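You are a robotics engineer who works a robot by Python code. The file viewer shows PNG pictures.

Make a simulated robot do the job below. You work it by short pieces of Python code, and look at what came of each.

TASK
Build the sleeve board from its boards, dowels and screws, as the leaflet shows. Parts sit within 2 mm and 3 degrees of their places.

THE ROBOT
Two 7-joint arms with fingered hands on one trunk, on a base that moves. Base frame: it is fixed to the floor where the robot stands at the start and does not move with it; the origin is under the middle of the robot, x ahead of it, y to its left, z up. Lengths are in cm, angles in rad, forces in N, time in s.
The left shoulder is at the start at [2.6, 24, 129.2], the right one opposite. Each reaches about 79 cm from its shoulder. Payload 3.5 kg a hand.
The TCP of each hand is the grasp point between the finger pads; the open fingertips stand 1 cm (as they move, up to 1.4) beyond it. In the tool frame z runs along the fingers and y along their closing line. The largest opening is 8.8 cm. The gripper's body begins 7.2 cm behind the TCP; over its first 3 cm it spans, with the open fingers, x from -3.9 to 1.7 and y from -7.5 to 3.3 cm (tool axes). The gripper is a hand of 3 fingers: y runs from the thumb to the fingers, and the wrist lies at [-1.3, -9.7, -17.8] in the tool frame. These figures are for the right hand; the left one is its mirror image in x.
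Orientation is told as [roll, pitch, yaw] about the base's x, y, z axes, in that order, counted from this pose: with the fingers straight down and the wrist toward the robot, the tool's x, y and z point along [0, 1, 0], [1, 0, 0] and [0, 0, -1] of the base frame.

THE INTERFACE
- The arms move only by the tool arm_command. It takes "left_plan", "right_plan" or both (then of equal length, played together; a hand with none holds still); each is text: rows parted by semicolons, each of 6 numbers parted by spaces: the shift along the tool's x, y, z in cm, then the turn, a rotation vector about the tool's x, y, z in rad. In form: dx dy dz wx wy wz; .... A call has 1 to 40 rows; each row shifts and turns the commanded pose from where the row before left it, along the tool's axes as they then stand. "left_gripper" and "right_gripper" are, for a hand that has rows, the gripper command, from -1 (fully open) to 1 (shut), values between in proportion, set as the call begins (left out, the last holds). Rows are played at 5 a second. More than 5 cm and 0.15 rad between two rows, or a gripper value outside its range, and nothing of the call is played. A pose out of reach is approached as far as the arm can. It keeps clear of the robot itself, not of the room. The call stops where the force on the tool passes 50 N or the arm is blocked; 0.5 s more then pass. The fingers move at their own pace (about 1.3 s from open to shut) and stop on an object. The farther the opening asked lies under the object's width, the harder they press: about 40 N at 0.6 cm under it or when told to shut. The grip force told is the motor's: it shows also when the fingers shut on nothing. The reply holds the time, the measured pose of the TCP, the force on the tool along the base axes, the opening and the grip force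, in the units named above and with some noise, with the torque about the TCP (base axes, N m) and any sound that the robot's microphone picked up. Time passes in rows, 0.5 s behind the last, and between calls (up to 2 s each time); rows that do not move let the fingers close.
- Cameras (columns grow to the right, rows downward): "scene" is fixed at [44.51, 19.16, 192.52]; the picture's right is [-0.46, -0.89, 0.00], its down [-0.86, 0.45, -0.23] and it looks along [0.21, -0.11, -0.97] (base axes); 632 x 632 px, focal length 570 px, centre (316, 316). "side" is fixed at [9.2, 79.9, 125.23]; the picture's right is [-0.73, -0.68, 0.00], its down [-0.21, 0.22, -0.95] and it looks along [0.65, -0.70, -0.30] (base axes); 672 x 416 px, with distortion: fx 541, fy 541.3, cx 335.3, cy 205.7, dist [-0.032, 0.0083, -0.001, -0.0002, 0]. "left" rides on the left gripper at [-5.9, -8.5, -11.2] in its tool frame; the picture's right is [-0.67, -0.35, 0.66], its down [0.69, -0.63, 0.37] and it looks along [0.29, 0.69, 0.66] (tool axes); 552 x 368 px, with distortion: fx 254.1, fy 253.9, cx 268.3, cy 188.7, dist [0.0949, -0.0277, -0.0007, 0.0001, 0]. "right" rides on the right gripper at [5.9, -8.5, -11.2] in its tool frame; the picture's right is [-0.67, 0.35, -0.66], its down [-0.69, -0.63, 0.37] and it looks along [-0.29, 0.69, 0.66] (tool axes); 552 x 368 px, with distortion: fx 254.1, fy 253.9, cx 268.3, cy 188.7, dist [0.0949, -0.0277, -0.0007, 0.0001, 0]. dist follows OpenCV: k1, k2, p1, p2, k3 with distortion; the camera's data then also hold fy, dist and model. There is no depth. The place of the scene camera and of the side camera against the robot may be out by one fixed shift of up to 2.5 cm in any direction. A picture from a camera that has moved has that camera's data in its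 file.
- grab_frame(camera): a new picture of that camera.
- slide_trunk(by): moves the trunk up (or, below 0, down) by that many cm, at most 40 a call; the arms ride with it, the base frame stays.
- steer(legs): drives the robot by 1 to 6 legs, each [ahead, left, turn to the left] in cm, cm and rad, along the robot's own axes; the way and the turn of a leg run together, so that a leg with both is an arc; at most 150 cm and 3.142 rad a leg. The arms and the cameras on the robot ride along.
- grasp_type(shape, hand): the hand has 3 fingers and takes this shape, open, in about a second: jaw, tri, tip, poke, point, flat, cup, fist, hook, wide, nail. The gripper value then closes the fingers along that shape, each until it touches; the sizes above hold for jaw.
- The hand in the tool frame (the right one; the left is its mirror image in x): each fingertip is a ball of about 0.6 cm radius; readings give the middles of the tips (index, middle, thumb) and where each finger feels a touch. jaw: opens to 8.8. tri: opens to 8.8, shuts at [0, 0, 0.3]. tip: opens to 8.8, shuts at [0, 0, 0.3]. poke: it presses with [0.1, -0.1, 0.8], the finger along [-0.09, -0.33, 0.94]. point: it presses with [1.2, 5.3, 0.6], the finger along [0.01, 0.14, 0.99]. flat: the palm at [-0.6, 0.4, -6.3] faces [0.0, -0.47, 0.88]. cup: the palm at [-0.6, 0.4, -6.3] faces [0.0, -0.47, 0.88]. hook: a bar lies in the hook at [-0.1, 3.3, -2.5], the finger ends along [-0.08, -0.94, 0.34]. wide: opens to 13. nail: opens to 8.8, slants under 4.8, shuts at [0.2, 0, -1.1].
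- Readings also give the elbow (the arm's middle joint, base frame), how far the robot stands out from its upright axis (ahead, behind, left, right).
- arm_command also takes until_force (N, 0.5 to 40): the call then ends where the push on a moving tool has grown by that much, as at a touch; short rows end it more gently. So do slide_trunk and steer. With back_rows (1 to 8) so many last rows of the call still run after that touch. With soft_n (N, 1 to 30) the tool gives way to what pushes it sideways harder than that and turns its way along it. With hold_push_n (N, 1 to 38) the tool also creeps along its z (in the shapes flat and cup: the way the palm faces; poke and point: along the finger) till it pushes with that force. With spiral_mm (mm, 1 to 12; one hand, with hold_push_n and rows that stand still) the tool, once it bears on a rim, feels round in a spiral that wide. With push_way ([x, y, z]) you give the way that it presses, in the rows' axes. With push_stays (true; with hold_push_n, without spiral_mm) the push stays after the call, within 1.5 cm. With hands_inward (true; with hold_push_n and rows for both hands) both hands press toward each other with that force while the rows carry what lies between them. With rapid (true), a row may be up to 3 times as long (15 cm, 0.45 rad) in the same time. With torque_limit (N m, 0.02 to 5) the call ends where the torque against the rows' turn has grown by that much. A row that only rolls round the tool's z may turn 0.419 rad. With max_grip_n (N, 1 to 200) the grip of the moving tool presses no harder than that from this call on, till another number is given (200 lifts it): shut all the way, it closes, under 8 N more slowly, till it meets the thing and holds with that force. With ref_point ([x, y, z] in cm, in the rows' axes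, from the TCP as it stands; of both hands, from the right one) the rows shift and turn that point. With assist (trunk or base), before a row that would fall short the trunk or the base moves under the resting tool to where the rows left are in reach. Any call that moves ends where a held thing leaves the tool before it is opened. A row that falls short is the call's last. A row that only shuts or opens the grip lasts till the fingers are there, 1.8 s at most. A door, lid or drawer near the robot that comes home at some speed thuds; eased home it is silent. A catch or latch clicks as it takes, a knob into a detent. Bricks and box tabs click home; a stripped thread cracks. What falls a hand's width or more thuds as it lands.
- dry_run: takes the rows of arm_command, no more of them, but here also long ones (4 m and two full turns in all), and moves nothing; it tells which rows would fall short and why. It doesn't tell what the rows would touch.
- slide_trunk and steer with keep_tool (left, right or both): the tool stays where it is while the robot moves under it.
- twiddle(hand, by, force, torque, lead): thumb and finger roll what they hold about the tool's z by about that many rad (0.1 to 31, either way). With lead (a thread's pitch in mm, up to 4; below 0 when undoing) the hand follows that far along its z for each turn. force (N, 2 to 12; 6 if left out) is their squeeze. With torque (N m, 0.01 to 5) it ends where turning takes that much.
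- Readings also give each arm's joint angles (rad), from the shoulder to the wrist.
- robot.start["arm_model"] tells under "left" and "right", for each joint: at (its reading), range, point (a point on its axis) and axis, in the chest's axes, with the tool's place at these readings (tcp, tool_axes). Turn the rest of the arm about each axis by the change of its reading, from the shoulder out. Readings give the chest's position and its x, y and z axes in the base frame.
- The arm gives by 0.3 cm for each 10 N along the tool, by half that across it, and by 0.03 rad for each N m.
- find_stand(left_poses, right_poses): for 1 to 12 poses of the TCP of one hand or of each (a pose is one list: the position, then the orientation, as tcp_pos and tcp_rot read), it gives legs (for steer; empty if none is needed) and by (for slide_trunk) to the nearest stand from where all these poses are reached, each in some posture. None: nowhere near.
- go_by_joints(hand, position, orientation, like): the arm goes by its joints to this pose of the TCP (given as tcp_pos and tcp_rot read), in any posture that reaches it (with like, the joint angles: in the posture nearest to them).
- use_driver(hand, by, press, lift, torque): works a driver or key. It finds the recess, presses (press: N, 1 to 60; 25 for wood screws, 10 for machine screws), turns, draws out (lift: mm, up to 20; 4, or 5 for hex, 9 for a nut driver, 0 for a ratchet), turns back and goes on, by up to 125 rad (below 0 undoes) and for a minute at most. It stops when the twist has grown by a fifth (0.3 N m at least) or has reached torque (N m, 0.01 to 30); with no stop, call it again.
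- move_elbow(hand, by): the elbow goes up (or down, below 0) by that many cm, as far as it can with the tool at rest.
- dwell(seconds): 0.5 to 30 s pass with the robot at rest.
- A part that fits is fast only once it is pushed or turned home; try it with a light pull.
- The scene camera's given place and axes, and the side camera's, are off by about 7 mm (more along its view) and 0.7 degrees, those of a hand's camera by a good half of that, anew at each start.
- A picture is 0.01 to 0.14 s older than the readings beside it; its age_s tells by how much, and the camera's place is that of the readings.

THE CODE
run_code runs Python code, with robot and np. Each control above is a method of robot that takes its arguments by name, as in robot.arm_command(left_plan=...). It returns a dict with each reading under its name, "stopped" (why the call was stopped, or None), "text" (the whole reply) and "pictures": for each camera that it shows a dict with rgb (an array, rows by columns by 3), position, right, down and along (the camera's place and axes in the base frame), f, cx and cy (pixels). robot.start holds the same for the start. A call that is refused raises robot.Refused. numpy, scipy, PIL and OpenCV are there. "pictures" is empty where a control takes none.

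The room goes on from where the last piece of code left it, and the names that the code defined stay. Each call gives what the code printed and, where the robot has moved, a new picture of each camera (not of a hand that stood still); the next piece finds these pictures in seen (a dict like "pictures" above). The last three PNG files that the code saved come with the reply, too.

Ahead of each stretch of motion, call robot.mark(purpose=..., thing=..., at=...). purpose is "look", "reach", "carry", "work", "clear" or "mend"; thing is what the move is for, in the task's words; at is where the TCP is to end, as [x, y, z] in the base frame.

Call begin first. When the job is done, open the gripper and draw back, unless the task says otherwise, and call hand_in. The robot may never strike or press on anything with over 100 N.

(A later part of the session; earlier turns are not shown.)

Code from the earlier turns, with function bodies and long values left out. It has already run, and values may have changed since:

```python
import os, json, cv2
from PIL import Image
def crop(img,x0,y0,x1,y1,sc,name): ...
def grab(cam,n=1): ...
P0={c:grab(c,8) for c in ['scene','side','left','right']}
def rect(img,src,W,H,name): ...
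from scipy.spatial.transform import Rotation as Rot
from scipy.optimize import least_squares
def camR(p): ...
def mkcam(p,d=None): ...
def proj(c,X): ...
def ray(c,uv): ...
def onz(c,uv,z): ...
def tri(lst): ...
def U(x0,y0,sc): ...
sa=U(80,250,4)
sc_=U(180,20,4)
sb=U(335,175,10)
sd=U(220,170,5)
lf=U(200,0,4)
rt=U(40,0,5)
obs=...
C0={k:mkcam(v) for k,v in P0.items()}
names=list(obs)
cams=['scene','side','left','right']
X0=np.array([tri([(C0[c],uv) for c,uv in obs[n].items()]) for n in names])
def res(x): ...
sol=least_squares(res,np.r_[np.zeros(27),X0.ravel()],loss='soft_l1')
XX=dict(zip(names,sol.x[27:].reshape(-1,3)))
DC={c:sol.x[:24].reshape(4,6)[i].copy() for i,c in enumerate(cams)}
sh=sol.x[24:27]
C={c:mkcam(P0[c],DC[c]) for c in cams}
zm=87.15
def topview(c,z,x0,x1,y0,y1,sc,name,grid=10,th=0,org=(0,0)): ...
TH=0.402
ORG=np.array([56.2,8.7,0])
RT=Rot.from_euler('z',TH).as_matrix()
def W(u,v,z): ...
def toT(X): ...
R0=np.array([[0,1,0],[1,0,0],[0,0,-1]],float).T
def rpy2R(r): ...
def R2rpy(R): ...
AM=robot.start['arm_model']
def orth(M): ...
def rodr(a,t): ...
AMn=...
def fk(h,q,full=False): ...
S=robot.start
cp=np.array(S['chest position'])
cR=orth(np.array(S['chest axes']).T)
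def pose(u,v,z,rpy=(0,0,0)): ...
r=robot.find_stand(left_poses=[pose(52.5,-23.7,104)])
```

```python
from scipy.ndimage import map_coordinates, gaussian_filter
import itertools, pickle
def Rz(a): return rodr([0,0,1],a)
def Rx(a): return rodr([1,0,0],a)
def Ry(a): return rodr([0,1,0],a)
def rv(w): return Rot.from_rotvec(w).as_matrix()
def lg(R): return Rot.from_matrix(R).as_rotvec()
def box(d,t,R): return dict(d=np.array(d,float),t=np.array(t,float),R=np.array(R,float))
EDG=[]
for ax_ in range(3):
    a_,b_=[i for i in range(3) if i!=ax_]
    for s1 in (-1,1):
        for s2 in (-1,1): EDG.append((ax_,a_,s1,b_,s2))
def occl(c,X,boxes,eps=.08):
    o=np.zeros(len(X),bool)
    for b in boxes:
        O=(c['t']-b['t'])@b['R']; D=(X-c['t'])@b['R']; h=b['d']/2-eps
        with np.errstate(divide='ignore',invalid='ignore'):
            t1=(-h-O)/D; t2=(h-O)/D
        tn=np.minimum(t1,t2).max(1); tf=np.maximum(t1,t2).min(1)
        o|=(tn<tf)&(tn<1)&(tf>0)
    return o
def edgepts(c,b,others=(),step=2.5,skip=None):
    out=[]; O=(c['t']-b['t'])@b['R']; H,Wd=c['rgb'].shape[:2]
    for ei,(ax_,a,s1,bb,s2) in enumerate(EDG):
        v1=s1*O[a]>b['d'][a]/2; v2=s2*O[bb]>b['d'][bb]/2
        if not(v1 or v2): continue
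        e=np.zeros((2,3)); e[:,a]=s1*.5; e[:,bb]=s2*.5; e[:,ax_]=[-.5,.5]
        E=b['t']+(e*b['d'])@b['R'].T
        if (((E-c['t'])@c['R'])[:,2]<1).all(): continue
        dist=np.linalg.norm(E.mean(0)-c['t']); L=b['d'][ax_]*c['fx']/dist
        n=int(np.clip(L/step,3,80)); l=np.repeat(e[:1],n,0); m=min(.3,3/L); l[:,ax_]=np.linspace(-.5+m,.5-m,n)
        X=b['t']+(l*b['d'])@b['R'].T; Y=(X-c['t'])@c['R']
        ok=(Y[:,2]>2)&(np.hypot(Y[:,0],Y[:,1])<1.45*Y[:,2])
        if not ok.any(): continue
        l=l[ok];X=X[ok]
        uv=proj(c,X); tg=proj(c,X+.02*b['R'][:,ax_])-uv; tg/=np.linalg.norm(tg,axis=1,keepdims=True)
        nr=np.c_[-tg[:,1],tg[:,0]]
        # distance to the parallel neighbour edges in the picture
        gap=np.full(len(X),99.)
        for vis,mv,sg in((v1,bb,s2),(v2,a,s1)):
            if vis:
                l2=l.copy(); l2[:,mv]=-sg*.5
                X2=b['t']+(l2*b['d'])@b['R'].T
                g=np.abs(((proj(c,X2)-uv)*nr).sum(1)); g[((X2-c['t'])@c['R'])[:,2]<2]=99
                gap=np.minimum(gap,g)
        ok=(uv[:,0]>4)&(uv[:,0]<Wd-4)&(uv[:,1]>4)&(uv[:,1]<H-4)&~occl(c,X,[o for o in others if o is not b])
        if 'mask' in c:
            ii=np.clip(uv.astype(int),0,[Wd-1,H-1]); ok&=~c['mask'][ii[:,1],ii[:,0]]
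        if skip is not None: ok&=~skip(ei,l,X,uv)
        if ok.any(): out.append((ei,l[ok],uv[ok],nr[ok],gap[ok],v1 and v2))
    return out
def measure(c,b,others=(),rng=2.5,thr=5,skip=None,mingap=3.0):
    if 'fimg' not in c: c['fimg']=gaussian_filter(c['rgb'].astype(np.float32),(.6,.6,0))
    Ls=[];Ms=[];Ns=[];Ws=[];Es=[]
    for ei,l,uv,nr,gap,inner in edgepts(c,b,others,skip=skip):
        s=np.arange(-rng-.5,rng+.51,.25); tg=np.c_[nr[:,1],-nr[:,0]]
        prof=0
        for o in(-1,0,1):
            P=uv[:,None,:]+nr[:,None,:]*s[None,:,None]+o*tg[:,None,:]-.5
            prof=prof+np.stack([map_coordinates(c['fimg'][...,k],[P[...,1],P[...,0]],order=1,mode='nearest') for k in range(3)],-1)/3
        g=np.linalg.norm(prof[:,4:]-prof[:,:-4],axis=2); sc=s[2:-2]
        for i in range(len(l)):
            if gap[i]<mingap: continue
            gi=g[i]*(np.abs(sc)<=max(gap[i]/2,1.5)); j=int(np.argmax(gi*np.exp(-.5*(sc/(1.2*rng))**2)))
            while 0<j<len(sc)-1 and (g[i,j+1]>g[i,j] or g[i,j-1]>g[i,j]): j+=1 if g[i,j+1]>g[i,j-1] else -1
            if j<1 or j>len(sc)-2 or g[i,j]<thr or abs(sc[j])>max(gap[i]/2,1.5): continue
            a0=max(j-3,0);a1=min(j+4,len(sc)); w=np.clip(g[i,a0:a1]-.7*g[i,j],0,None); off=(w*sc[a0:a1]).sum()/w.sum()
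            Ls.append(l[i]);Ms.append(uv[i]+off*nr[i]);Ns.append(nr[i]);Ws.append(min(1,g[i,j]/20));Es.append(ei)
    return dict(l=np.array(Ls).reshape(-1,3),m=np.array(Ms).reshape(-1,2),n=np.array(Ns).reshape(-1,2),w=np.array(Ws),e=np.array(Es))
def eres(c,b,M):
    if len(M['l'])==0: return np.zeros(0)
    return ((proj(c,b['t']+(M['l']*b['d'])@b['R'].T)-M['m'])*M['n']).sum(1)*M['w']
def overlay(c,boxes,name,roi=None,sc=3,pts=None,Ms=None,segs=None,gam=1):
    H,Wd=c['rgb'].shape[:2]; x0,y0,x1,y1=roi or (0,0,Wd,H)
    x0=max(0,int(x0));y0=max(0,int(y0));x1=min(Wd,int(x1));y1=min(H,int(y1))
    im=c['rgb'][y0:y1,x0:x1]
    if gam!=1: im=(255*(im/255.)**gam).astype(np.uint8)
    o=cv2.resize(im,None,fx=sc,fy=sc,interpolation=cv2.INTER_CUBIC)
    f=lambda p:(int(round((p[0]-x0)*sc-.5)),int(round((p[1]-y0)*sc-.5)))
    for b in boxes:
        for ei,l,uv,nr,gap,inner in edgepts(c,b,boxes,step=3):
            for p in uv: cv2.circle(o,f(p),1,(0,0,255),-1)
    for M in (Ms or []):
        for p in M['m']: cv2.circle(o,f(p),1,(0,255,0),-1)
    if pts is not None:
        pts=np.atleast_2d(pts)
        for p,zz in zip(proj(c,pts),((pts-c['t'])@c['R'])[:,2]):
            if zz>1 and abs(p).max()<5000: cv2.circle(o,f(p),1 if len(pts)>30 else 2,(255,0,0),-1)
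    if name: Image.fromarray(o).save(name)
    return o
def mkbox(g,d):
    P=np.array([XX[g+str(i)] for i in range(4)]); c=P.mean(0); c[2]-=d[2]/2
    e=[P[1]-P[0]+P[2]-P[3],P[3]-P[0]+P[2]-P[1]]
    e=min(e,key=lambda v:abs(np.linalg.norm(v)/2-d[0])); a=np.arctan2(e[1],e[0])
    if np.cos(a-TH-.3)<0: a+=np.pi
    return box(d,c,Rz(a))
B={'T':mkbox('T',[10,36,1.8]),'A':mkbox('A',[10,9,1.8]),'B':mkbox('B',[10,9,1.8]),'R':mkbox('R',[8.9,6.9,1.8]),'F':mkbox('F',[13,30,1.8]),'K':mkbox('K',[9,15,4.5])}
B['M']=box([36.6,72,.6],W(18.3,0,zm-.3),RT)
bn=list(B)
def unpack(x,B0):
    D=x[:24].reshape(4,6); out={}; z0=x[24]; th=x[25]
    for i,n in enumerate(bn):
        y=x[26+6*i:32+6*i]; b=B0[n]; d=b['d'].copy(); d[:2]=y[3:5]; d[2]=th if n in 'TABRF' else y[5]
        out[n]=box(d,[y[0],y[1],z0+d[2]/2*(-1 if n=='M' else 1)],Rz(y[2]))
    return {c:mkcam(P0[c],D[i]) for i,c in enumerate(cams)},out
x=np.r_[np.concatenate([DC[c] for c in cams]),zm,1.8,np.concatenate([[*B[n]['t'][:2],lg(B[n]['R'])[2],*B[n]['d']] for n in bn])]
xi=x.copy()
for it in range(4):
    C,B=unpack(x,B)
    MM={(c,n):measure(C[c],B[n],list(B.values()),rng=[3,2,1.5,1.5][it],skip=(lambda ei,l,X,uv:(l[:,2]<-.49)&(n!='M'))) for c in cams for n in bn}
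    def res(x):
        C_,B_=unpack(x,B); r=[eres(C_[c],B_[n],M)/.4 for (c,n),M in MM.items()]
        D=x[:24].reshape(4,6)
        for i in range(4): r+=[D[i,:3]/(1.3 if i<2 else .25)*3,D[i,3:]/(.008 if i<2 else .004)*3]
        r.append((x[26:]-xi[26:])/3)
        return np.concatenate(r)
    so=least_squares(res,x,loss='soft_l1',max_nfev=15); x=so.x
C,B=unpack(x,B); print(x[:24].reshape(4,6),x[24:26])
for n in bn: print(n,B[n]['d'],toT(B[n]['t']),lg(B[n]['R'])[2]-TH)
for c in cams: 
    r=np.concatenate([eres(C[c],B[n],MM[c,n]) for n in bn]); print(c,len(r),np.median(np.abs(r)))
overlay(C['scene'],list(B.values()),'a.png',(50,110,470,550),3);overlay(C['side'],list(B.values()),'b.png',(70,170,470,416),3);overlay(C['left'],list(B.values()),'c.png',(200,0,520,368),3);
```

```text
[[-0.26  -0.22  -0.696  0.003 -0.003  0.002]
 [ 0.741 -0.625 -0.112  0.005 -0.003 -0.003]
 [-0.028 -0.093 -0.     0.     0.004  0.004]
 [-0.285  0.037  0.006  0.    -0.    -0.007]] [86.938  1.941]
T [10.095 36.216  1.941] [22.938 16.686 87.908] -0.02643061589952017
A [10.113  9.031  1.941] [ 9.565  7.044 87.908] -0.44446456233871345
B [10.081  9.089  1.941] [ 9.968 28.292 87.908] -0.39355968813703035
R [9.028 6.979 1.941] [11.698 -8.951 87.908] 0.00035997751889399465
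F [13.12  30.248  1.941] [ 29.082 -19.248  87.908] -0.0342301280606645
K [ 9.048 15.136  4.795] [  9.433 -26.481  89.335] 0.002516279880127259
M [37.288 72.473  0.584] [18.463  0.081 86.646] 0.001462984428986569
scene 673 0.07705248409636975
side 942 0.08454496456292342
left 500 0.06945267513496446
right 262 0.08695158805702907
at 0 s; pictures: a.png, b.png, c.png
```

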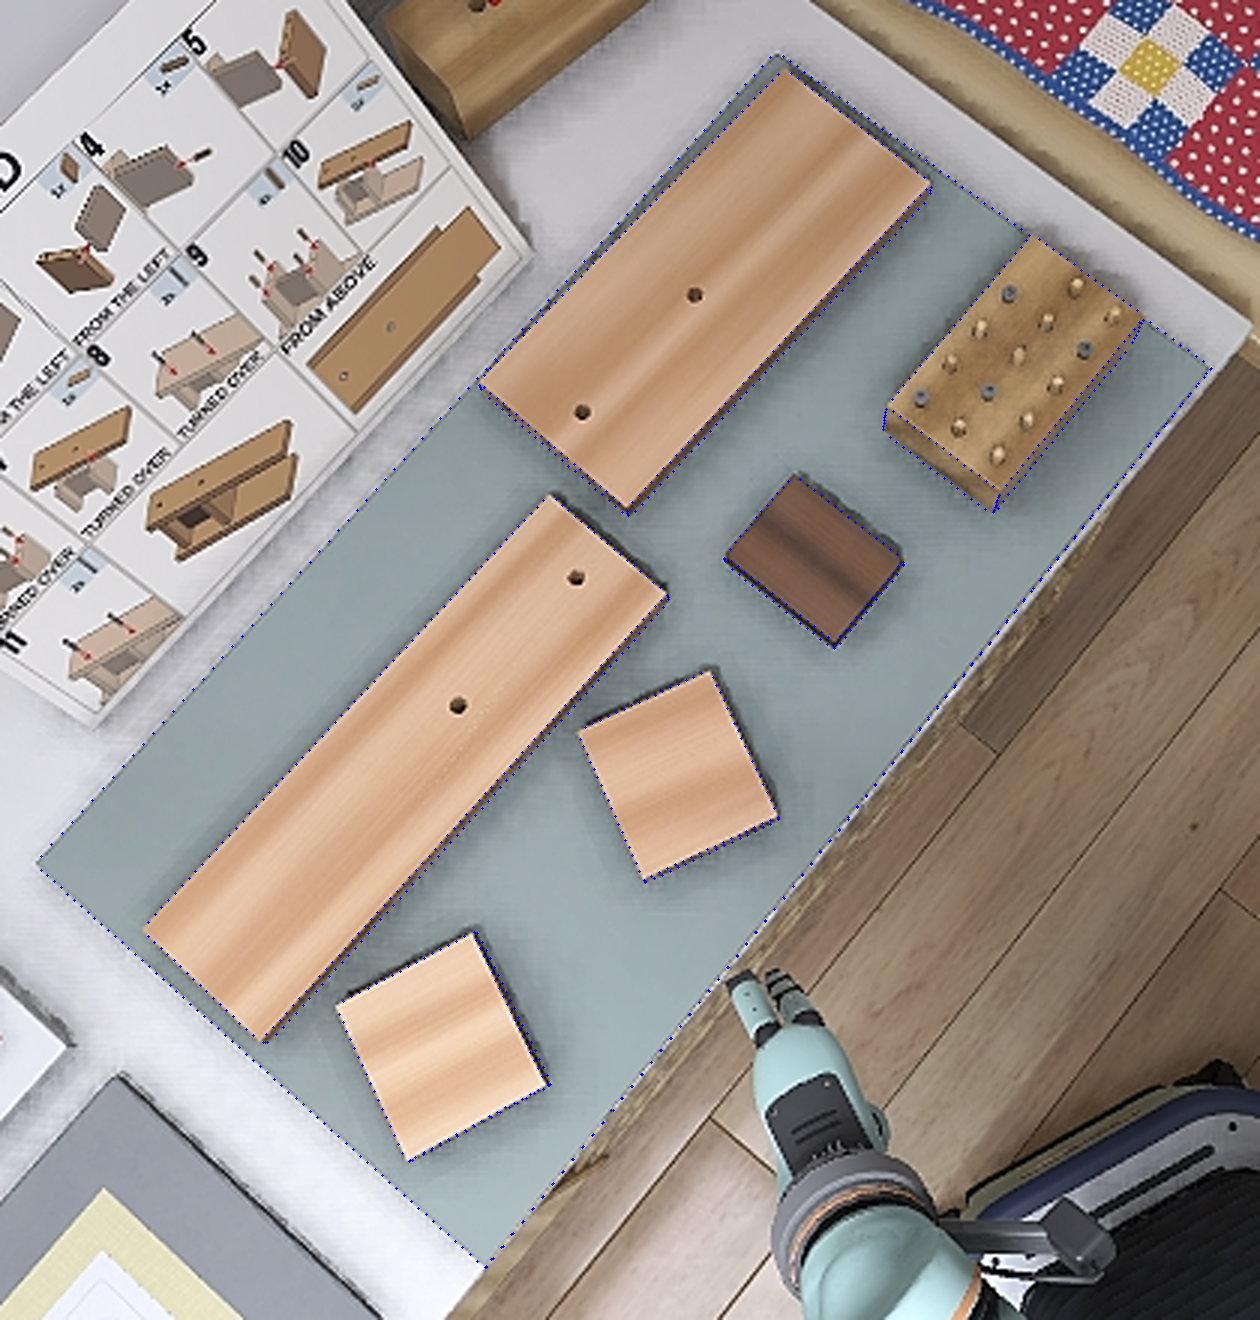

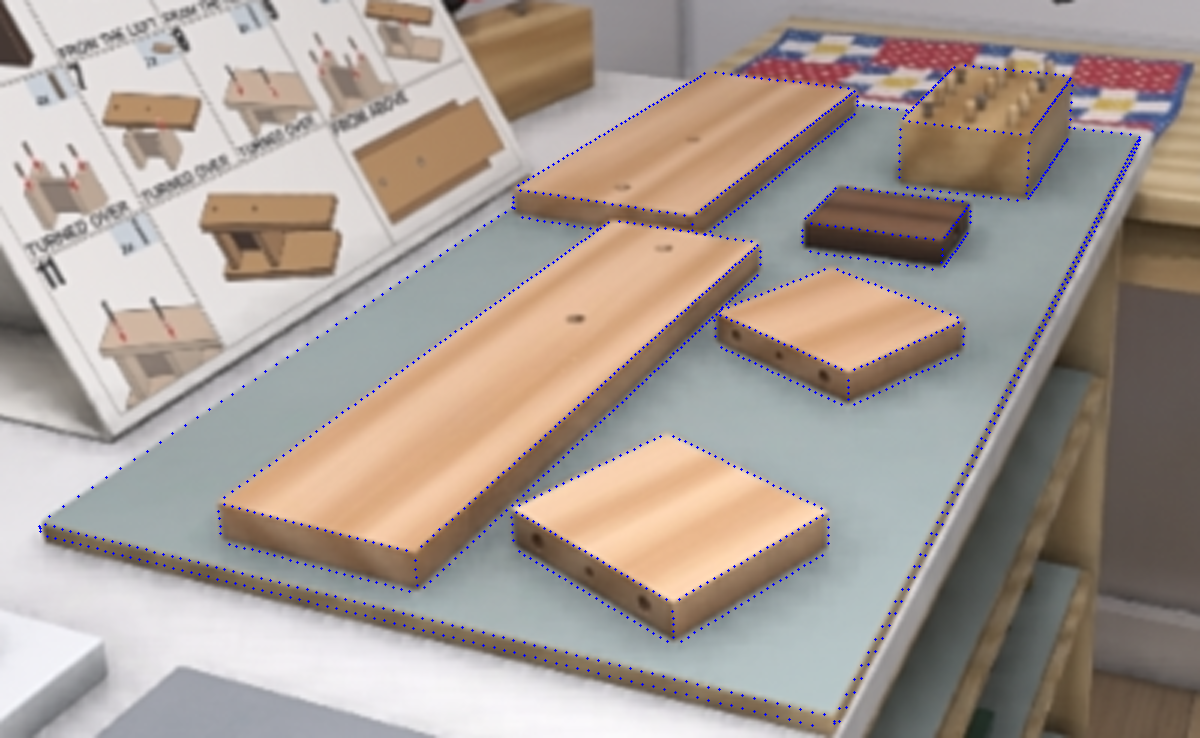

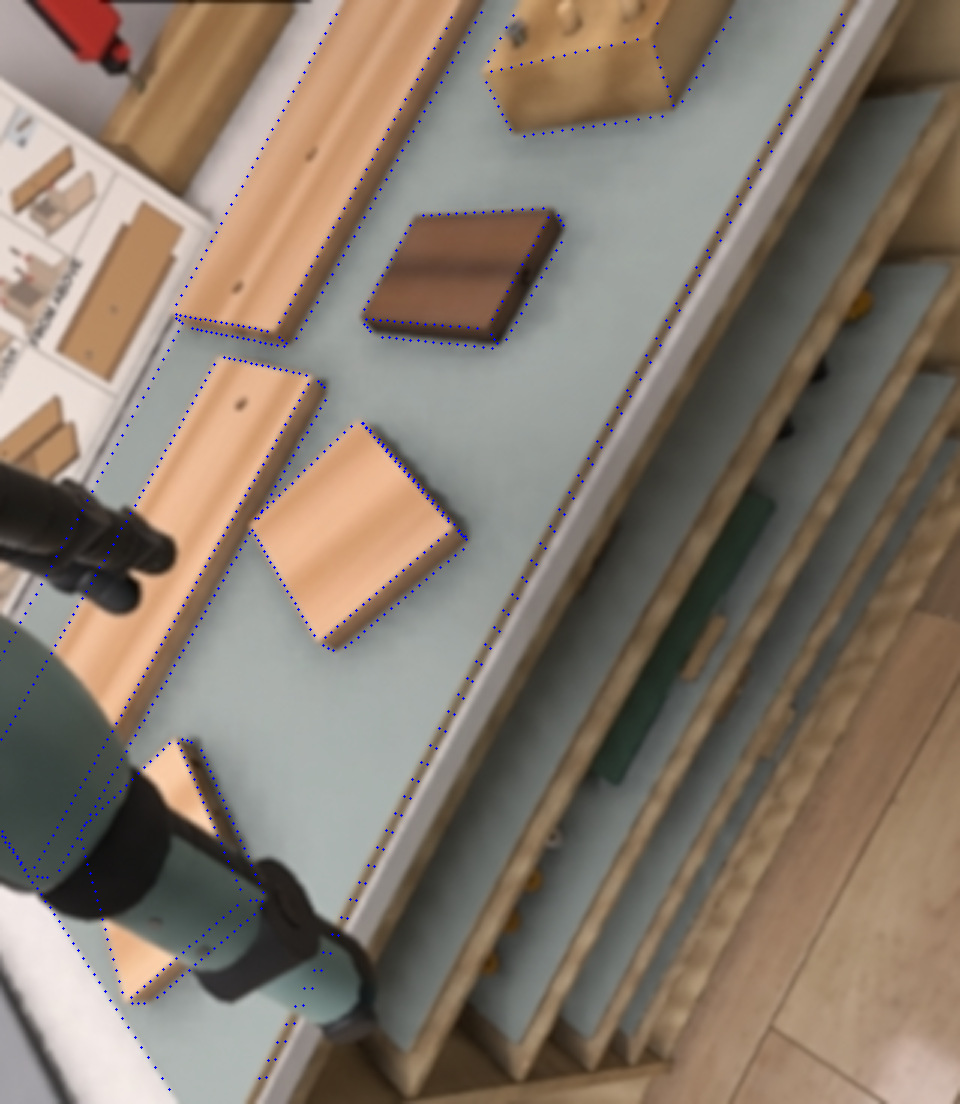

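```python
DIM={'T':(10,36),'A':(10,9),'B':(10,9),'R':(9,7),'F':(13,30),'K':(9,15)}
for it in range(3):
    C,B=unpack(x,B)
    MM={(c,n):measure(C[c],B[n],list(B.values()),rng=1.5,skip=(lambda ei,l,X,uv:(l[:,2]<-.49)&(n!='M')&(c=='scene'))) for c in cams for n in bn}
    def res(x):
        C_,B_=unpack(x,B); r=[eres(C_[c],B_[n],M)/.3 for (c,n),M in MM.items()]
        D=x[:24].reshape(4,6)
        for i in range(4): r+=[D[i,:3]/(1.3 if i<2 else .25)*3,D[i,3:]/(.008 if i<2 else .004)*3]
        for n in DIM: r.append((B_[n]['d'][:2]-DIM[n])/(.001 if n in 'TF' else .5))
        return np.concatenate(r)
    so=least_squares(res,x,loss='soft_l1',max_nfev=25); x=so.x
C,B=unpack(x,B); print(x[:24].reshape(4,6),x[24:26]); zm=x[24]
DC={c:x[:24].reshape(4,6)[i].copy() for i,c in enumerate(cams)}
for n in bn: print(n,B[n]['d'],toT(B[n]['t']),lg(B[n]['R'])[2]-TH)
def faceview(c,b,axis,sgn,sc=40,pad=1.,name=None,off=0):
    a,bb=[i for i in range(3) if i!=axis]
    la=np.arange(-b['d'][a]/2-pad,b['d'][a]/2+pad,1/sc); lb=np.arange(-b['d'][bb]/2-pad,b['d'][bb]/2+pad,1/sc)
    G=np.zeros((len(lb),len(la),3)); G[...,a]=la[None]; G[...,bb]=lb[:,None]; G[...,axis]=sgn*(b['d'][axis]/2+off)
    uv=(proj(c,b['t']+G.reshape(-1,3)@b['R'].T)-.5).reshape(len(lb),len(la),2).astype(np.float32)
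    o=cv2.remap(c['rgb'],uv[...,0],uv[...,1],cv2.INTER_CUBIC)
    if name: Image.fromarray(o).save(name)
    return o,la,lb
def hole(c,b,axis,sgn,g,r=.65):
    o,la,lb=faceview(c,b,axis,sgn,sc=30); I=o.astype(float).sum(2); A_,B_=np.meshgrid(la,lb); g=np.array(g,float)
    for k in range(4):
        d=np.hypot(A_-g[0],B_-g[1]); bg=np.median(I[(d>r)&(d<r+.15)]); mn=I[d<r].min()
        w=np.clip((bg-I)/(bg-mn)-.2,0,.3)*(d<r); g=np.array([(w*A_).sum(),(w*B_).sum()])/w.sum()
    return g,2*np.sqrt((w/.3).sum()/900/np.pi)
for n in 'AB':
    for g in (-3.5,0,3.5): print(n,hole(C['side'],B[n],1,1,(g,0)))
print('R',hole(C['right'],B['R'],0,-1,(0,0)))
for n,gs in(('F',[(0,12),(0,1.2)]),('T',[(0,-15),(0,-4.2)])):
    for g in gs: print(n,hole(C['scene'],B[n],2,1,g,r=.9))
tops={'s0':[(221,675),(796,179),(777,268)],'s1':[(447,653),(885,168),(839,380)],'s2':[(517,325),(851,124),(989,437)],'s3':[(768,514),(984,137),(972,545)],
'd0':[(480,853),(939,180),(740,364)],'d1':[(350,762),(867,170),(763,308)],'d2':[(577,740),(958,157),(826,430)],'d3':[(678,618),(973,141),(905,486)],'d4':[(322,547),(813,147),(856,318)],'d5':[(422,432),(834,124),(931,375)],'d6':[(548,525),(900,134),(917,428)],'d7':[(646,408),(915,118),(988,478)],'d8':[(742,290),(934,103),(1049,524)],'d9':[(871,385),(998,105),(1046,585)]}
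for k,v in tops.items(): print(k,toT(tri([(C['scene'],sb(*v[0])),(C['side'],sd(*v[1])),(C['right'],rt(*v[2]))])))
faceview(C['scene'],B['K'],2,1,sc=60,name='a.png');faceview(C['right'],B['K'],2,1,sc=60,name='b.png');
```

```text
[[-0.147 -0.652 -0.302 -0.004 -0.003  0.005]
 [ 0.699 -0.685  0.179  0.004  0.    -0.001]
 [-0.026 -0.031 -0.092 -0.001  0.004  0.007]
 [-0.645  0.003  0.07   0.    -0.    -0.005]] [87.21   1.799]
T [10.    36.     1.799] [22.628 16.715 88.109] -0.03067199196023901
A [10.017  8.988  1.799] [ 9.308  7.152 88.109] -0.4478546341921678
B [9.999 9.024 1.799] [ 9.777 28.281 88.109] -0.3957352181895863
R [8.931 6.869 1.799] [11.384 -8.776 88.109] -0.004443183455330291
F [13.    30.     1.799] [ 28.573 -18.967  88.109] -0.03885141735869174
K [ 8.984 14.972  4.606] [  9.072 -26.148  89.513] -0.0010940102982909816
M [36.93  71.934  1.667] [18.074  0.34  86.376] -0.00152216115532261
A (array([-3.309, -0.118]), np.float64(0.8689368562671601))
A (array([-0.013,  0.081]), np.float64(0.5454511255017382))
A (array([3.321, 0.129]), np.float64(0.6437818989761851))
B (array([-3.299,  0.116]), np.float64(0.6649495199455567))
B (array([-0.153, -0.292]), np.float64(0.8999315664846043))
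B (array([3.331, 0.067]), np.float64(0.7269735013477081))
R (array([0.044, 0.056]), np.float64(0.8612220715443509))
F (array([-0.011, 12.089]), np.float64(0.9950068690501047))
F (array([0.007, 1.295]), np.float64(1.004091958105464))
T (array([ -0.044, -15.017]), np.float64(0.955935421569116))
T (array([-0.032, -4.252]), np.float64(1.0045445716529253))
s0 [ 12.107 -20.232  92.501]
s1 [  9.089 -23.181  92.5  ]
s2 [ 12.083 -29.222  92.377]
s3 [  6.102 -29.198  92.431]
d0 [  6.1   -20.13   93.135]
d1 [  9.063 -20.13   93.185]
d2 [  5.98  -23.093  93.173]
d3 [  6.01  -26.159  93.061]
d4 [ 12.125 -23.144  92.978]
d5 [ 12.018 -26.138  93.132]
d6 [  9.09  -26.13   93.027]
d7 [  9.135 -29.155  92.978]
d8 [  9.083 -32.108  92.94 ]
d9 [  6.082 -32.217  92.995]
at 0 s; pictures: a.png, b.png
```

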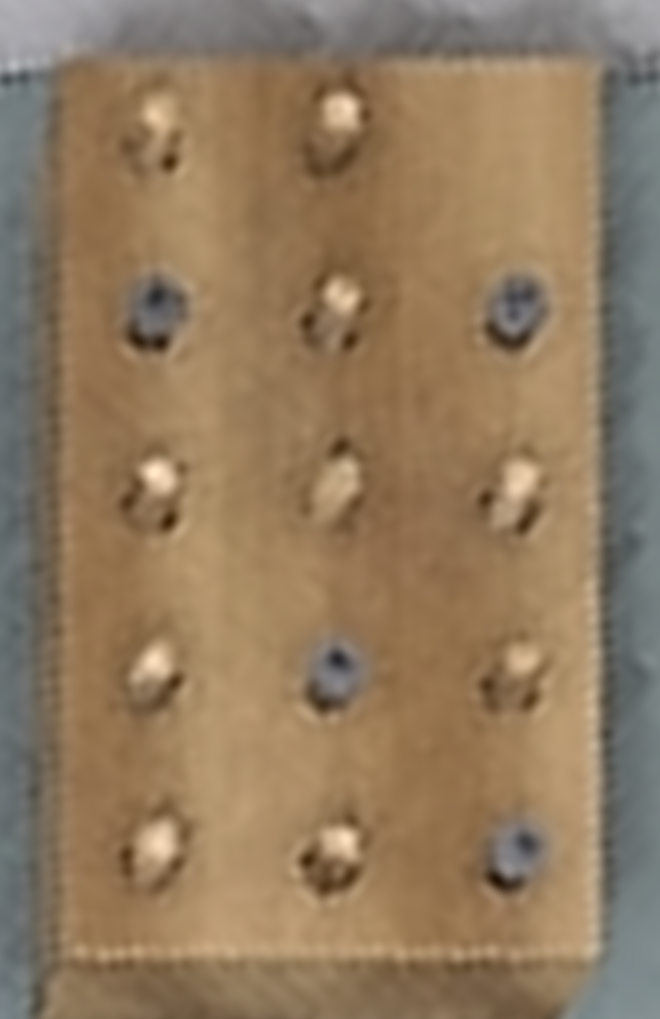

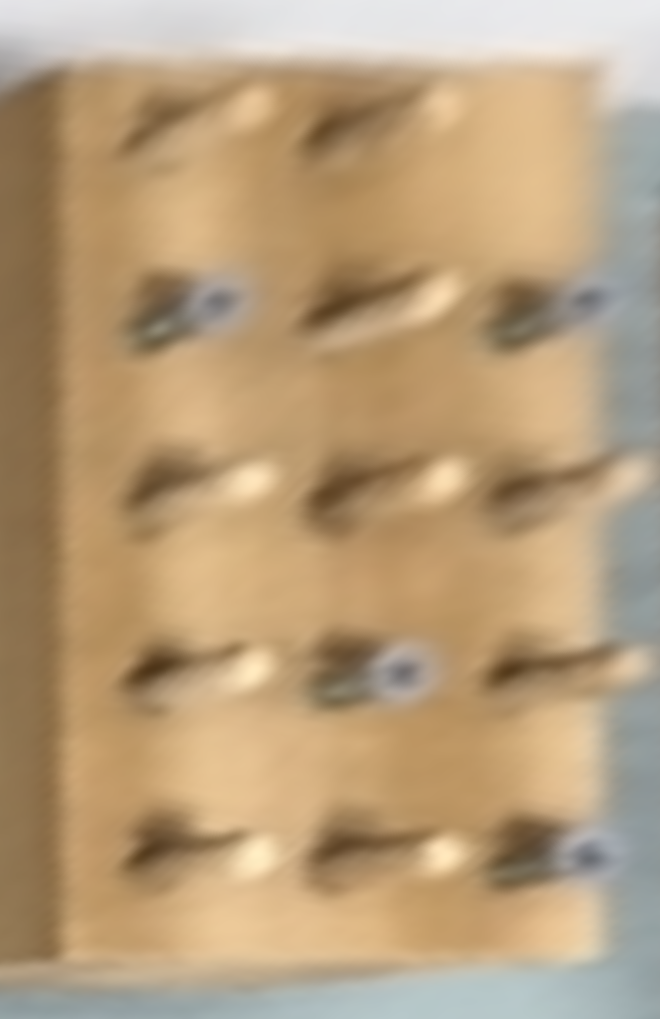

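```python
print('plinth',toT(onz(C['scene'],[(372,349),(300,431),(440,265)],0)))
print('base',onz(C['scene'],[(376,503),(420,483),(458,464),(497,500),(499,512)],10))
ST=dict(robot.start); LOG=[]
def cur(h): return np.array(ST[h+'_tcp_pos'],float),rpy2R(ST[h+'_tcp_rot'])
def axes(z,y):
    z=np.array(z,float);z/=np.linalg.norm(z); y=np.array(y,float); y=y-z*(y@z); y/=np.linalg.norm(y)
    return RT@np.c_[np.cross(y,z),y,z]
def down(yaw=0): return RT@Rz(yaw)@R0
def dense(wps,blend=3.):
    # poses along the way-points, with the corners rounded
    P=[];Q=[];seg=[]
    for (p0,r0),(p1,r1) in zip(wps[:-1],wps[1:]):
        w=lg(r0.T@r1); L=max(np.linalg.norm(p1-p0),np.linalg.norm(w)*33,1e-3); n=max(2,int(L/.1))
        for s in np.arange(n)/n: P.append(p0+(p1-p0)*s); Q.append(r0@rv(w*s))
    P.append(wps[-1][0]);Q.append(wps[-1][1]); P=np.array(P); q=Rot.from_matrix(np.array(Q)).as_quat()
    for i in range(1,len(q)):
        if q[i]@q[i-1]<0:q[i]*=-1
    k=int(blend/.1); A=np.c_[P,q]; N=len(A)
    if k>0 and len(wps)>2:
        cs=np.r_[np.zeros((1,7)),np.cumsum(A,0)]; i=np.arange(N); kk=np.minimum(k,np.minimum(i,N-1-i))
        A=(cs[i+kk+1]-cs[i-kk])/(2*kk+1)[:,None]
    return A[:,:3],Rot.from_quat(A[:,3:])
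def path(wps,v=4.2,w=.13,blend=3.,n=None,ease=2.5):
    P,Q=dense(wps,blend)
    ds=np.maximum(np.linalg.norm(np.diff(P,axis=0),axis=1)/v,(Q[:-1].inv()*Q[1:]).magnitude()/w)+1e-9
    s=np.r_[0,np.cumsum(ds)]; Lr=s[-1]
    if n is None: n=int(np.ceil(Lr+min(ease,2*Lr)))
    e=min(ease,n/2); t=np.linspace(0,n,n*20+1); vel=np.clip(np.minimum(t,n-t)/e,1e-6,1) if e>0 else np.ones_like(t)
    c=np.r_[0,np.cumsum((vel[1:]+vel[:-1])/2)]; sv=c[::20][1:]/c[-1]*Lr
    f=np.interp(sv,s,np.arange(len(s))); out=[]
    for fi in f:
        i=min(int(fi),len(s)-2); a=fi-i; Ri=Q[i].as_matrix()
        out.append((P[i]*(1-a)+P[i+1]*a,Ri@rv(a*lg(Ri.T@Q[i+1].as_matrix()))))
    out[-1]=wps[-1]
    return out
def rows(p0,ps):
    o=[];p,R=p0
    for p1,R1 in ps: o.append(np.r_[R.T@(p1-p),lg(R.T@R1)]); p,R=p1,R1
    return '; '.join(' '.join('%.5f'%v for v in r) for r in o)
def basepose(u,v,a): return W(u,v,0),Rz(TH+a)
def emul(ps,bp):
    x_,y_,a=ST['robot x, y, heading']; t0=np.array([x_,y_,0]); M=Rz(a)@bp[1].T
    return [(t0+M@(p-bp[0]),M@R) for p,R in ps]
def dry(h,ps,bp=None,dz=0):
    if bp is not None: ps=emul(ps,bp)
    ps=[(p-[0,0,dz],R) for p,R in ps]
    return robot.dry_run(**{h+'_plan':rows(cur(h),ps)})['text']
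bp=basepose(-34,2,0)
Ru=axes([1,0,0],[0,-1,0])
for vv in (-5,5):
  seq=[(W(11.4,-8.8,96),down(-np.pi/2)),(W(11.4,-8.8,88.1),down(-np.pi/2)),(W(9,-7,97),down(-np.pi/2)),(W(4,vv,97),Ru),(W(4,vv,91.7),Ru),(W(4,vv,98),Ru)]
  for sg in (1,-1):
    s2=seq+[(W(4,vv,98),Ru@Rz(sg*1.05)),(W(4,vv,98),Ru@Rz(sg*2.1)),(W(6,vv,98),Ru@Rz(sg*3.1415)),(W(7,vv,93.5),Ru@Rz(sg*3.1415))]
    print(vv,sg,(RT.T@Ru@Rz(sg*1.57))[:,1],dry('left',s2,bp))
```

```text
plinth [[  1.071 -24.353   0.   ]
 [  2.711  12.499   0.   ]
 [  0.861 -63.446   0.   ]]
base [[ 23.334  10.582  10.   ]
 [ 22.129  -4.268  10.   ]
 [ 21.517 -17.542  10.   ]
 [  6.811 -22.548  10.   ]
 [  3.564 -21.229  10.   ]]
-5 1 [-0.    -0.001 -1.   ] left hand would fall short: row 8, 9, 10 (row 8: the arm would meet the robot's body; short by 0.1 cm and 0.454 rad; no clear posture reaches the last pose from here; it does with the base -7.1 cm ahead and -7.1 to the left and the trunk moved by -15.0; it does with the tool turned by [0.0, 0.0, -0.262] rad about the base axes; with assist the robot looks for a place from which the rows are in reach)
left fingertips at the last pose, as now bent (base frame): [[41.1, -2.4, 94.2], [41.2, -2.3, 92.8], [40.9, -12.3, 93.7]]
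-5 -1 [-0.    -0.001  1.   ] left hand would fall short: row 8, 9, 10 (row 8: the arm would meet the robot's body; short by 0.0 cm and 0.436 rad; no clear posture reaches the last pose from here; it does with the base -7.1 cm ahead and -7.1 to the left and the trunk moved by -15.0; it does with the tool turned by [0.0, 0.0, -0.262] rad about the base axes; with assist the robot looks for a place from which the rows are in reach)
left fingertips at the last pose, as now bent (base frame): [[41.1, -2.4, 94.2], [41.2, -2.3, 92.8], [40.9, -12.3, 93.7]]
5 1 [-0.    -0.001 -1.   ] every row is in reach
left fingertips at the last pose, as now bent (base frame): [[41.1, 7.6, 94.2], [41.2, 7.7, 92.8], [41.0, -2.3, 93.7]]
5 -1 [-0.    -0.001  1.   ] every row is in reach
left fingertips at the last pose, as now bent (base frame): [[41.1, 7.6, 94.2], [41.2, 7.7, 92.8], [41.0, -2.3, 93.7]]
at 0 s; pictures: scene, side
```

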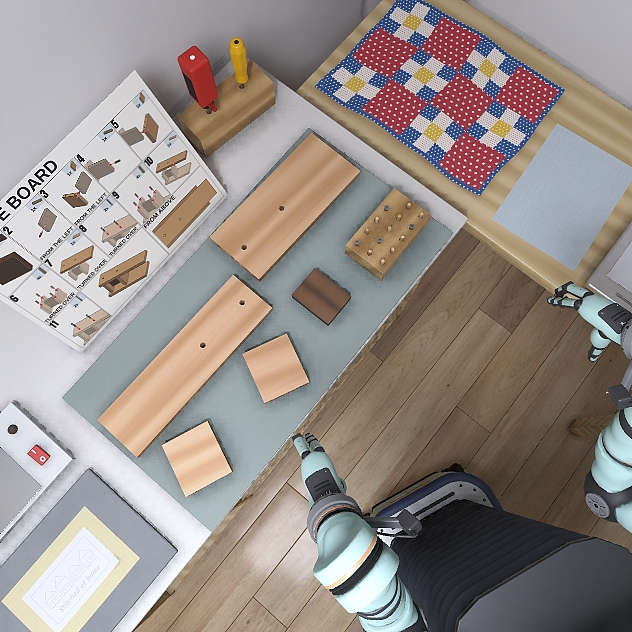

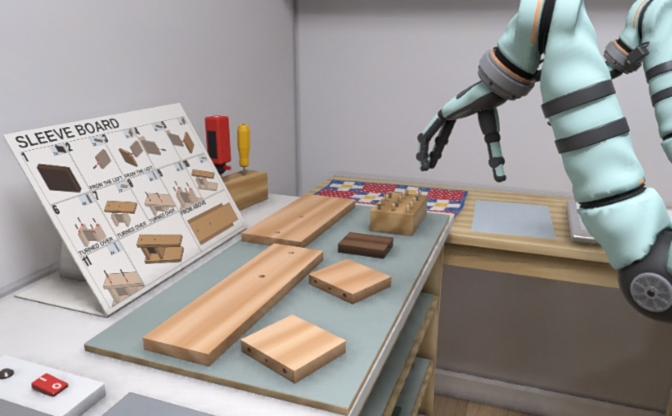

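```python
def chest(bp=None,dz=0):
    cp=np.array(ST['chest position'],float); cR=orth(np.array(ST['chest axes']).T)
    if bp is not None:
        x_,y_,a=ST['robot x, y, heading']; M=bp[1]@Rz(-a); cp=bp[0]+M@(cp-[x_,y_,0]); cR=M@cR
    return cp+[0,0,dz],cR
def ik(h,q,p,R,ch,iters=30):
    cp,cR=ch; p=cR.T@(p-cp); R=cR.T@R; q=np.array(q,float); rg=AMn[h]['rng']; mid=rg.mean(1); hw=(rg[:,1]-rg[:,0])/2
    for it in range(iters):
        p1,R1,ps,ax=fk(h,q,True); e=np.r_[(p-p1)/30,lg(R@R1.T)]
        J=np.r_[np.cross(ax,p1-ps).T/30,ax.T]; Ji=J.T@np.linalg.inv(J@J.T+1e-4*np.eye(6))
        s=(q-mid)/hw; g=-.05*s**7
        dq=Ji@e+((np.eye(7)-Ji@J)@g if it<iters-6 else 0); dq*=min(1,.3/(np.abs(dq).max()+1e-9)); q=np.clip(q+dq,rg[:,0],rg[:,1])
    p1,R1,ps,ax=fk(h,q,True)
    return q,np.linalg.norm(p-p1),np.linalg.norm(lg(R@R1.T)),cp+cR@ps[3],cp+cR@ps[5]
def trace(h,seq,bp=None,dz=0,q=None,start=None):
    q=q if q is not None else ST[h+'_joint angles']; ch=chest(bp,dz); p,R=fk(h,q); last=(ch[0]+ch[1]@p,ch[1]@R)
    for s in seq:
        for pp in path([last,s],v=6,w=.2,ease=0): q,ep,er,el,wr=ik(h,q,*pp,ch,10)
        last=s; print(np.round(q,2),'%.2f %.3f'%(ep,er),'elbow',np.round(toT(el)),'wrist',np.round(toT(wr)))
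    return q
bp=basepose(-35,-3,0)
seq=[(W(11.4,-8.8,96),down(-np.pi/2)),(W(11.4,-8.8,88.1),down(-np.pi/2)),(W(9,-7,97),down(-np.pi/2)),(W(4,-6,97),Ru),(W(4,-6,91.7),Ru),(W(4,-3,98),Ru)]
for sg in (1,-1):
    s2=seq+[(W(4,0,99),Ru@Rz(sg*1.05)),(W(4,3,99),Ru@Rz(sg*2.1)),(W(6,5,98),Ru@Rz(sg*3.1415)),(W(7,5,93.5),Ru@Rz(sg*3.1415))]
    print(sg,dry('left',s2,bp)); trace('left',s2,bp)
sR=[(W(6.1,-20.1,98),down()),(W(6.1,-20.1,92.5),down()),(W(4,-6,100),down()),(W(9.3,7.2,96),down(-.448)),(W(9.3,7.2,88.1),down(-.448)),(W(4,-6,100),down())]
print(dry('right',sR,bp)); trace('right',sR,bp);
```

```text
1 every row is in reach
left fingertips at the last pose, as now bent (base frame): [[42.1, 12.6, 94.2], [42.2, 12.7, 92.8], [42.0, 2.7, 93.7]]
[ 0.79  0.01 -0.43  1.21  1.41 -1.72 -0.36] 0.00 0.000 elbow [-10.  17. 109.] wrist [ 13.   1. 114.]
[ 0.75 -0.03 -0.45  0.98  1.3  -1.48 -0.63] 0.00 0.000 elbow [-12.  16. 108.] wrist [ 13.   1. 106.]
[ 0.71  0.07 -0.46  1.41  1.46 -1.8  -0.24] 0.00 0.000 elbow [-12.  19. 107.] wrist [ 10.   3. 115.]
[-0.12  0.1  -0.74  1.82 -0.63 -0.11 -0.9 ] 0.00 0.000 elbow [-36.  22.  99.] wrist [-14.   4.  98.]
[-0.18 -0.02 -0.62  1.61 -0.79  0.17 -1.  ] 0.00 0.000 elbow [-37.  19.  99.] wrist [-14.   4.  93.]
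[-0.1   0.22 -0.74  1.91 -0.64 -0.16 -0.78] 0.00 0.000 elbow [-35.  26.  99.] wrist [-14.   7.  99.]
[ 0.3   0.4  -1.05  2.13  0.07 -1.45 -1.17] 0.00 0.000 elbow [-23.  30. 102.] wrist [-14.   4. 108.]
[ 0.35  0.19 -1.11  1.93  0.14 -2.27 -1.59] 0.00 0.000 elbow [-22.  24. 101.] wrist [-14.  -3. 107.]
[ 0.43  0.16 -1.25  1.52 -0.07 -2.57 -2.01] 0.00 0.000 elbow [-20.  22. 102.] wrist [-12.  -5.  97.]
[ 0.45  0.11 -1.28  1.3  -0.09 -2.46 -1.93] 0.00 0.000 elbow [-20.  21. 102.] wrist [-11.  -5.  92.]
-1 every row is in reach
left fingertips at the last pose, as now bent (base frame): [[42.1, 12.6, 94.2], [42.2, 12.7, 92.8], [42.0, 2.7, 93.7]]
[ 0.79  0.01 -0.43  1.21  1.41 -1.72 -0.36] 0.00 0.000 elbow [-10.  17. 109.] wrist [ 13.   1. 114.]
[ 0.75 -0.03 -0.45  0.98  1.3  -1.48 -0.63] 0.00 0.000 elbow [-12.  16. 108.] wrist [ 13.   1. 106.]
[ 0.71  0.07 -0.46  1.41  1.46 -1.8  -0.24] 0.00 0.000 elbow [-12.  19. 107.] wrist [ 10.   3. 115.]
[-0.12  0.1  -0.74  1.82 -0.63 -0.11 -0.9 ] 0.00 0.000 elbow [-36.  22.  99.] wrist [-14.   4.  98.]
[-0.18 -0.02 -0.62  1.61 -0.79  0.17 -1.  ] 0.00 0.000 elbow [-37.  19.  99.] wrist [-14.   4.  93.]
[-0.1   0.22 -0.74  1.91 -0.64 -0.16 -0.78] 0.00 0.000 elbow [-35.  26.  99.] wrist [-14.   7.  99.]
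[-0.27 -0.14 -0.42  1.57 -0.49  0.88 -0.83] 0.00 0.000 elbow [-39.  16. 100.] wrist [-14.   6.  91.]
[-0.22 -0.29 -0.46  1.36  0.    1.34 -0.61] 0.00 0.000 elbow [-37.  12. 101.] wrist [-14.  -1.  90.]
[-0.17 -0.32 -0.58  1.5   0.79  1.38 -0.33] 0.00 0.000 elbow [-36.  10. 101.] wrist [-12.  -5.  97.]
[-0.06 -0.29 -0.55  1.28  0.79  1.48 -0.22] 0.00 0.000 elbow [-33.  11. 101.] wrist [-11.  -5.  92.]
every row is in reach
right fingertips at the last pose, as now bent (base frame): [[43.9, -2.8, 99.9], [44.0, -4.2, 99.8], [34.0, -3.3, 100.0]]
[ 0.17  0.16 -0.24  2.16  0.67 -2.02  1.  ] 0.00 0.000 elbow [-26. -31. 100.] wrist [ -4. -21. 116.]
[ 0.11  0.25 -0.32  2.05  0.54 -1.74  0.97] 0.00 0.000 elbow [-28. -33. 100.] wrist [ -4. -21. 110.]
[ 0.25 -0.14 -0.53  2.06  0.39 -2.17  1.2 ] 0.00 0.000 elbow [-25. -21. 101.] wrist [ -6.  -7. 118.]
[ 0.63 -0.4  -0.56  1.22  0.11 -2.07  1.89] 1.30 0.022 elbow [-18. -12. 107.] wrist [  1.  10. 113.]
[ 0.65 -0.34 -0.71  1.    0.14 -1.84  1.99] 0.00 0.000 elbow [-17. -13. 107.] wrist [  0.  10. 106.]
[ 0.33 -0.02 -0.6   2.06  0.55 -2.25  1.4 ] 0.00 0.000 elbow [-22. -24. 101.] wrist [ -6.  -7. 118.]
at 0 s; pictures: scene, side
```

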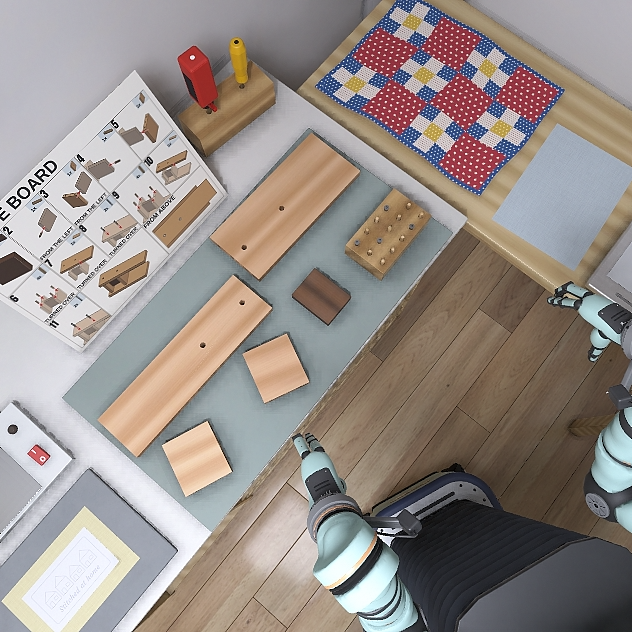

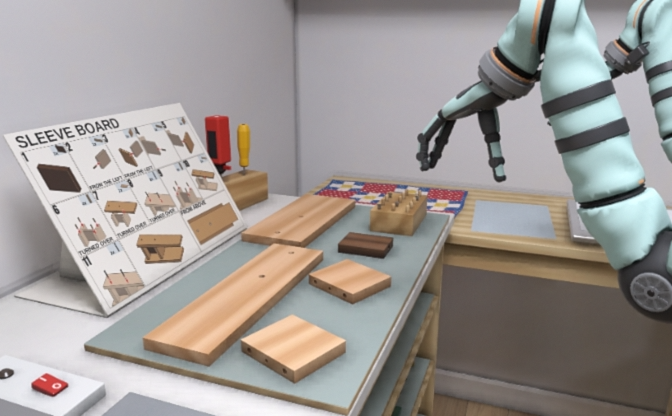

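```python
VIEWS=[]; CMD={h:cur(h) for h in('left','right')}
def upd(r,show=True):
    global ST
    for k,v in r.items():
        if k not in('pictures',): ST[k]=v
    ST['pics']=r.get('pictures',{}); LOG.append({k:v for k,v in r.items() if k!='pictures'})
    if show: status(r)
    return r
def status(r=None):
    if r is not None and r.get('stopped'): print('STOPPED:',r['stopped'])
    for h in('left','right'):
        p,R=cur(h); print(h[0].upper(),toT(p),'dcmd',(p-CMD[h][0])@RT,lg(R@CMD[h][1].T)@RT,'F',np.round(np.array(ST[h+'_contact_force'])@RT,1),'M',np.round(np.array(ST[h+'_ft_torque'])@RT,2),'w',ST[h+'_grip_width'],ST[h+'_gripper_force'])
    if r is not None:
        known=('clock','left_','right_','trunk travel','robot x','stands out','chest')
        for l in r['text'].split('\n'):
            if not l.startswith(known) or 'touch' in l or 'feel' in l: print('  >',l)
def leg_to(u,v,a):
    x_,y_,a0=ST['robot x, y, heading']; d=(Rz(-a0)@(W(u,v,0)-[x_,y_,0]))[:2]; th=TH+a-a0
    V=np.array([[np.sin(th)/th,-(1-np.cos(th))/th],[(1-np.cos(th))/th,np.sin(th)/th]]) if abs(th)>1e-4 else np.eye(2)
    return [float(t) for t in(*np.linalg.solve(V,d),th)]
lgs=[leg_to(-35,-1,0)]; print(lgs)
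robot.mark(purpose='reach',thing='the boards on the bench',at=[float(t) for t in W(8,18,110)])
r=upd(robot.steer(legs=lgs),False); print(r['text']); CMD={h:cur(h) for h in('left','right')}
print(toT([*ST['robot x, y, heading'][:2],0]),ST['robot x, y, heading'][2]-TH,{k:v['position'] for k,v in r['pictures'].items()})
```

```text
[[22.872493724273887, -10.424733565069525, 0.404]]
clock: 2.3
left_tcp_pos: [55.88, 29.33, 109.93]
left_tcp_rot: [0.0, 0.005, 0.413]
left_contact_force: [0.1, 0.5, 0.0]
left_ft_torque: [-0.01, -0.01, -0.03]
left_grip_width: 8.76
left_gripper_force: 0.1
left_shape: jaw
left_fingertips: [[-0.42, 4.85, 0.19], [0.91, 5.01, 0.28], [0.05, -4.98, 0.13]]
left_joint angles: [0.492, -0.08, 0.075, 2.262, 1.134, -2.838, 1.25]
left_elbow: [32.46, 20.02, 103.48]
right_tcp_pos: [73.51, -9.09, 110.83]
right_tcp_rot: [0.001, 0.002, 0.413]
right_contact_force: [0.3, -0.4, 0.4]
right_ft_torque: [-0.02, -0.04, -0.01]
right_grip_width: 8.76
right_gripper_force: 0.1
right_shape: jaw
right_fingertips: [[0.48, 4.95, 0.18], [-0.84, 4.97, 0.36], [0.06, -5.05, 0.07]]
right_joint angles: [0.567, -0.173, 0.286, 2.251, 1.059, -2.84, 1.016]
right_elbow: [49.28, -14.47, 104.25]
trunk travel left (down, up): [-36.5, 9.0]
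robot x, y, heading: [24.48, -5.98, 0.414]
stands out: [49.8, 25.3, 30.4, 31.1]
chest position: [22.85, -6.46, 129.1]
chest axes: [[0.9154, 0.4017, -0.0268], [-0.4018, 0.9157, 0.0006], [0.0248, 0.0102, 0.9996]]
[-34.935  -1.099   0.   ] 0.011999999999999955 {}
at 2 s; pictures: scene, right, left, side
```

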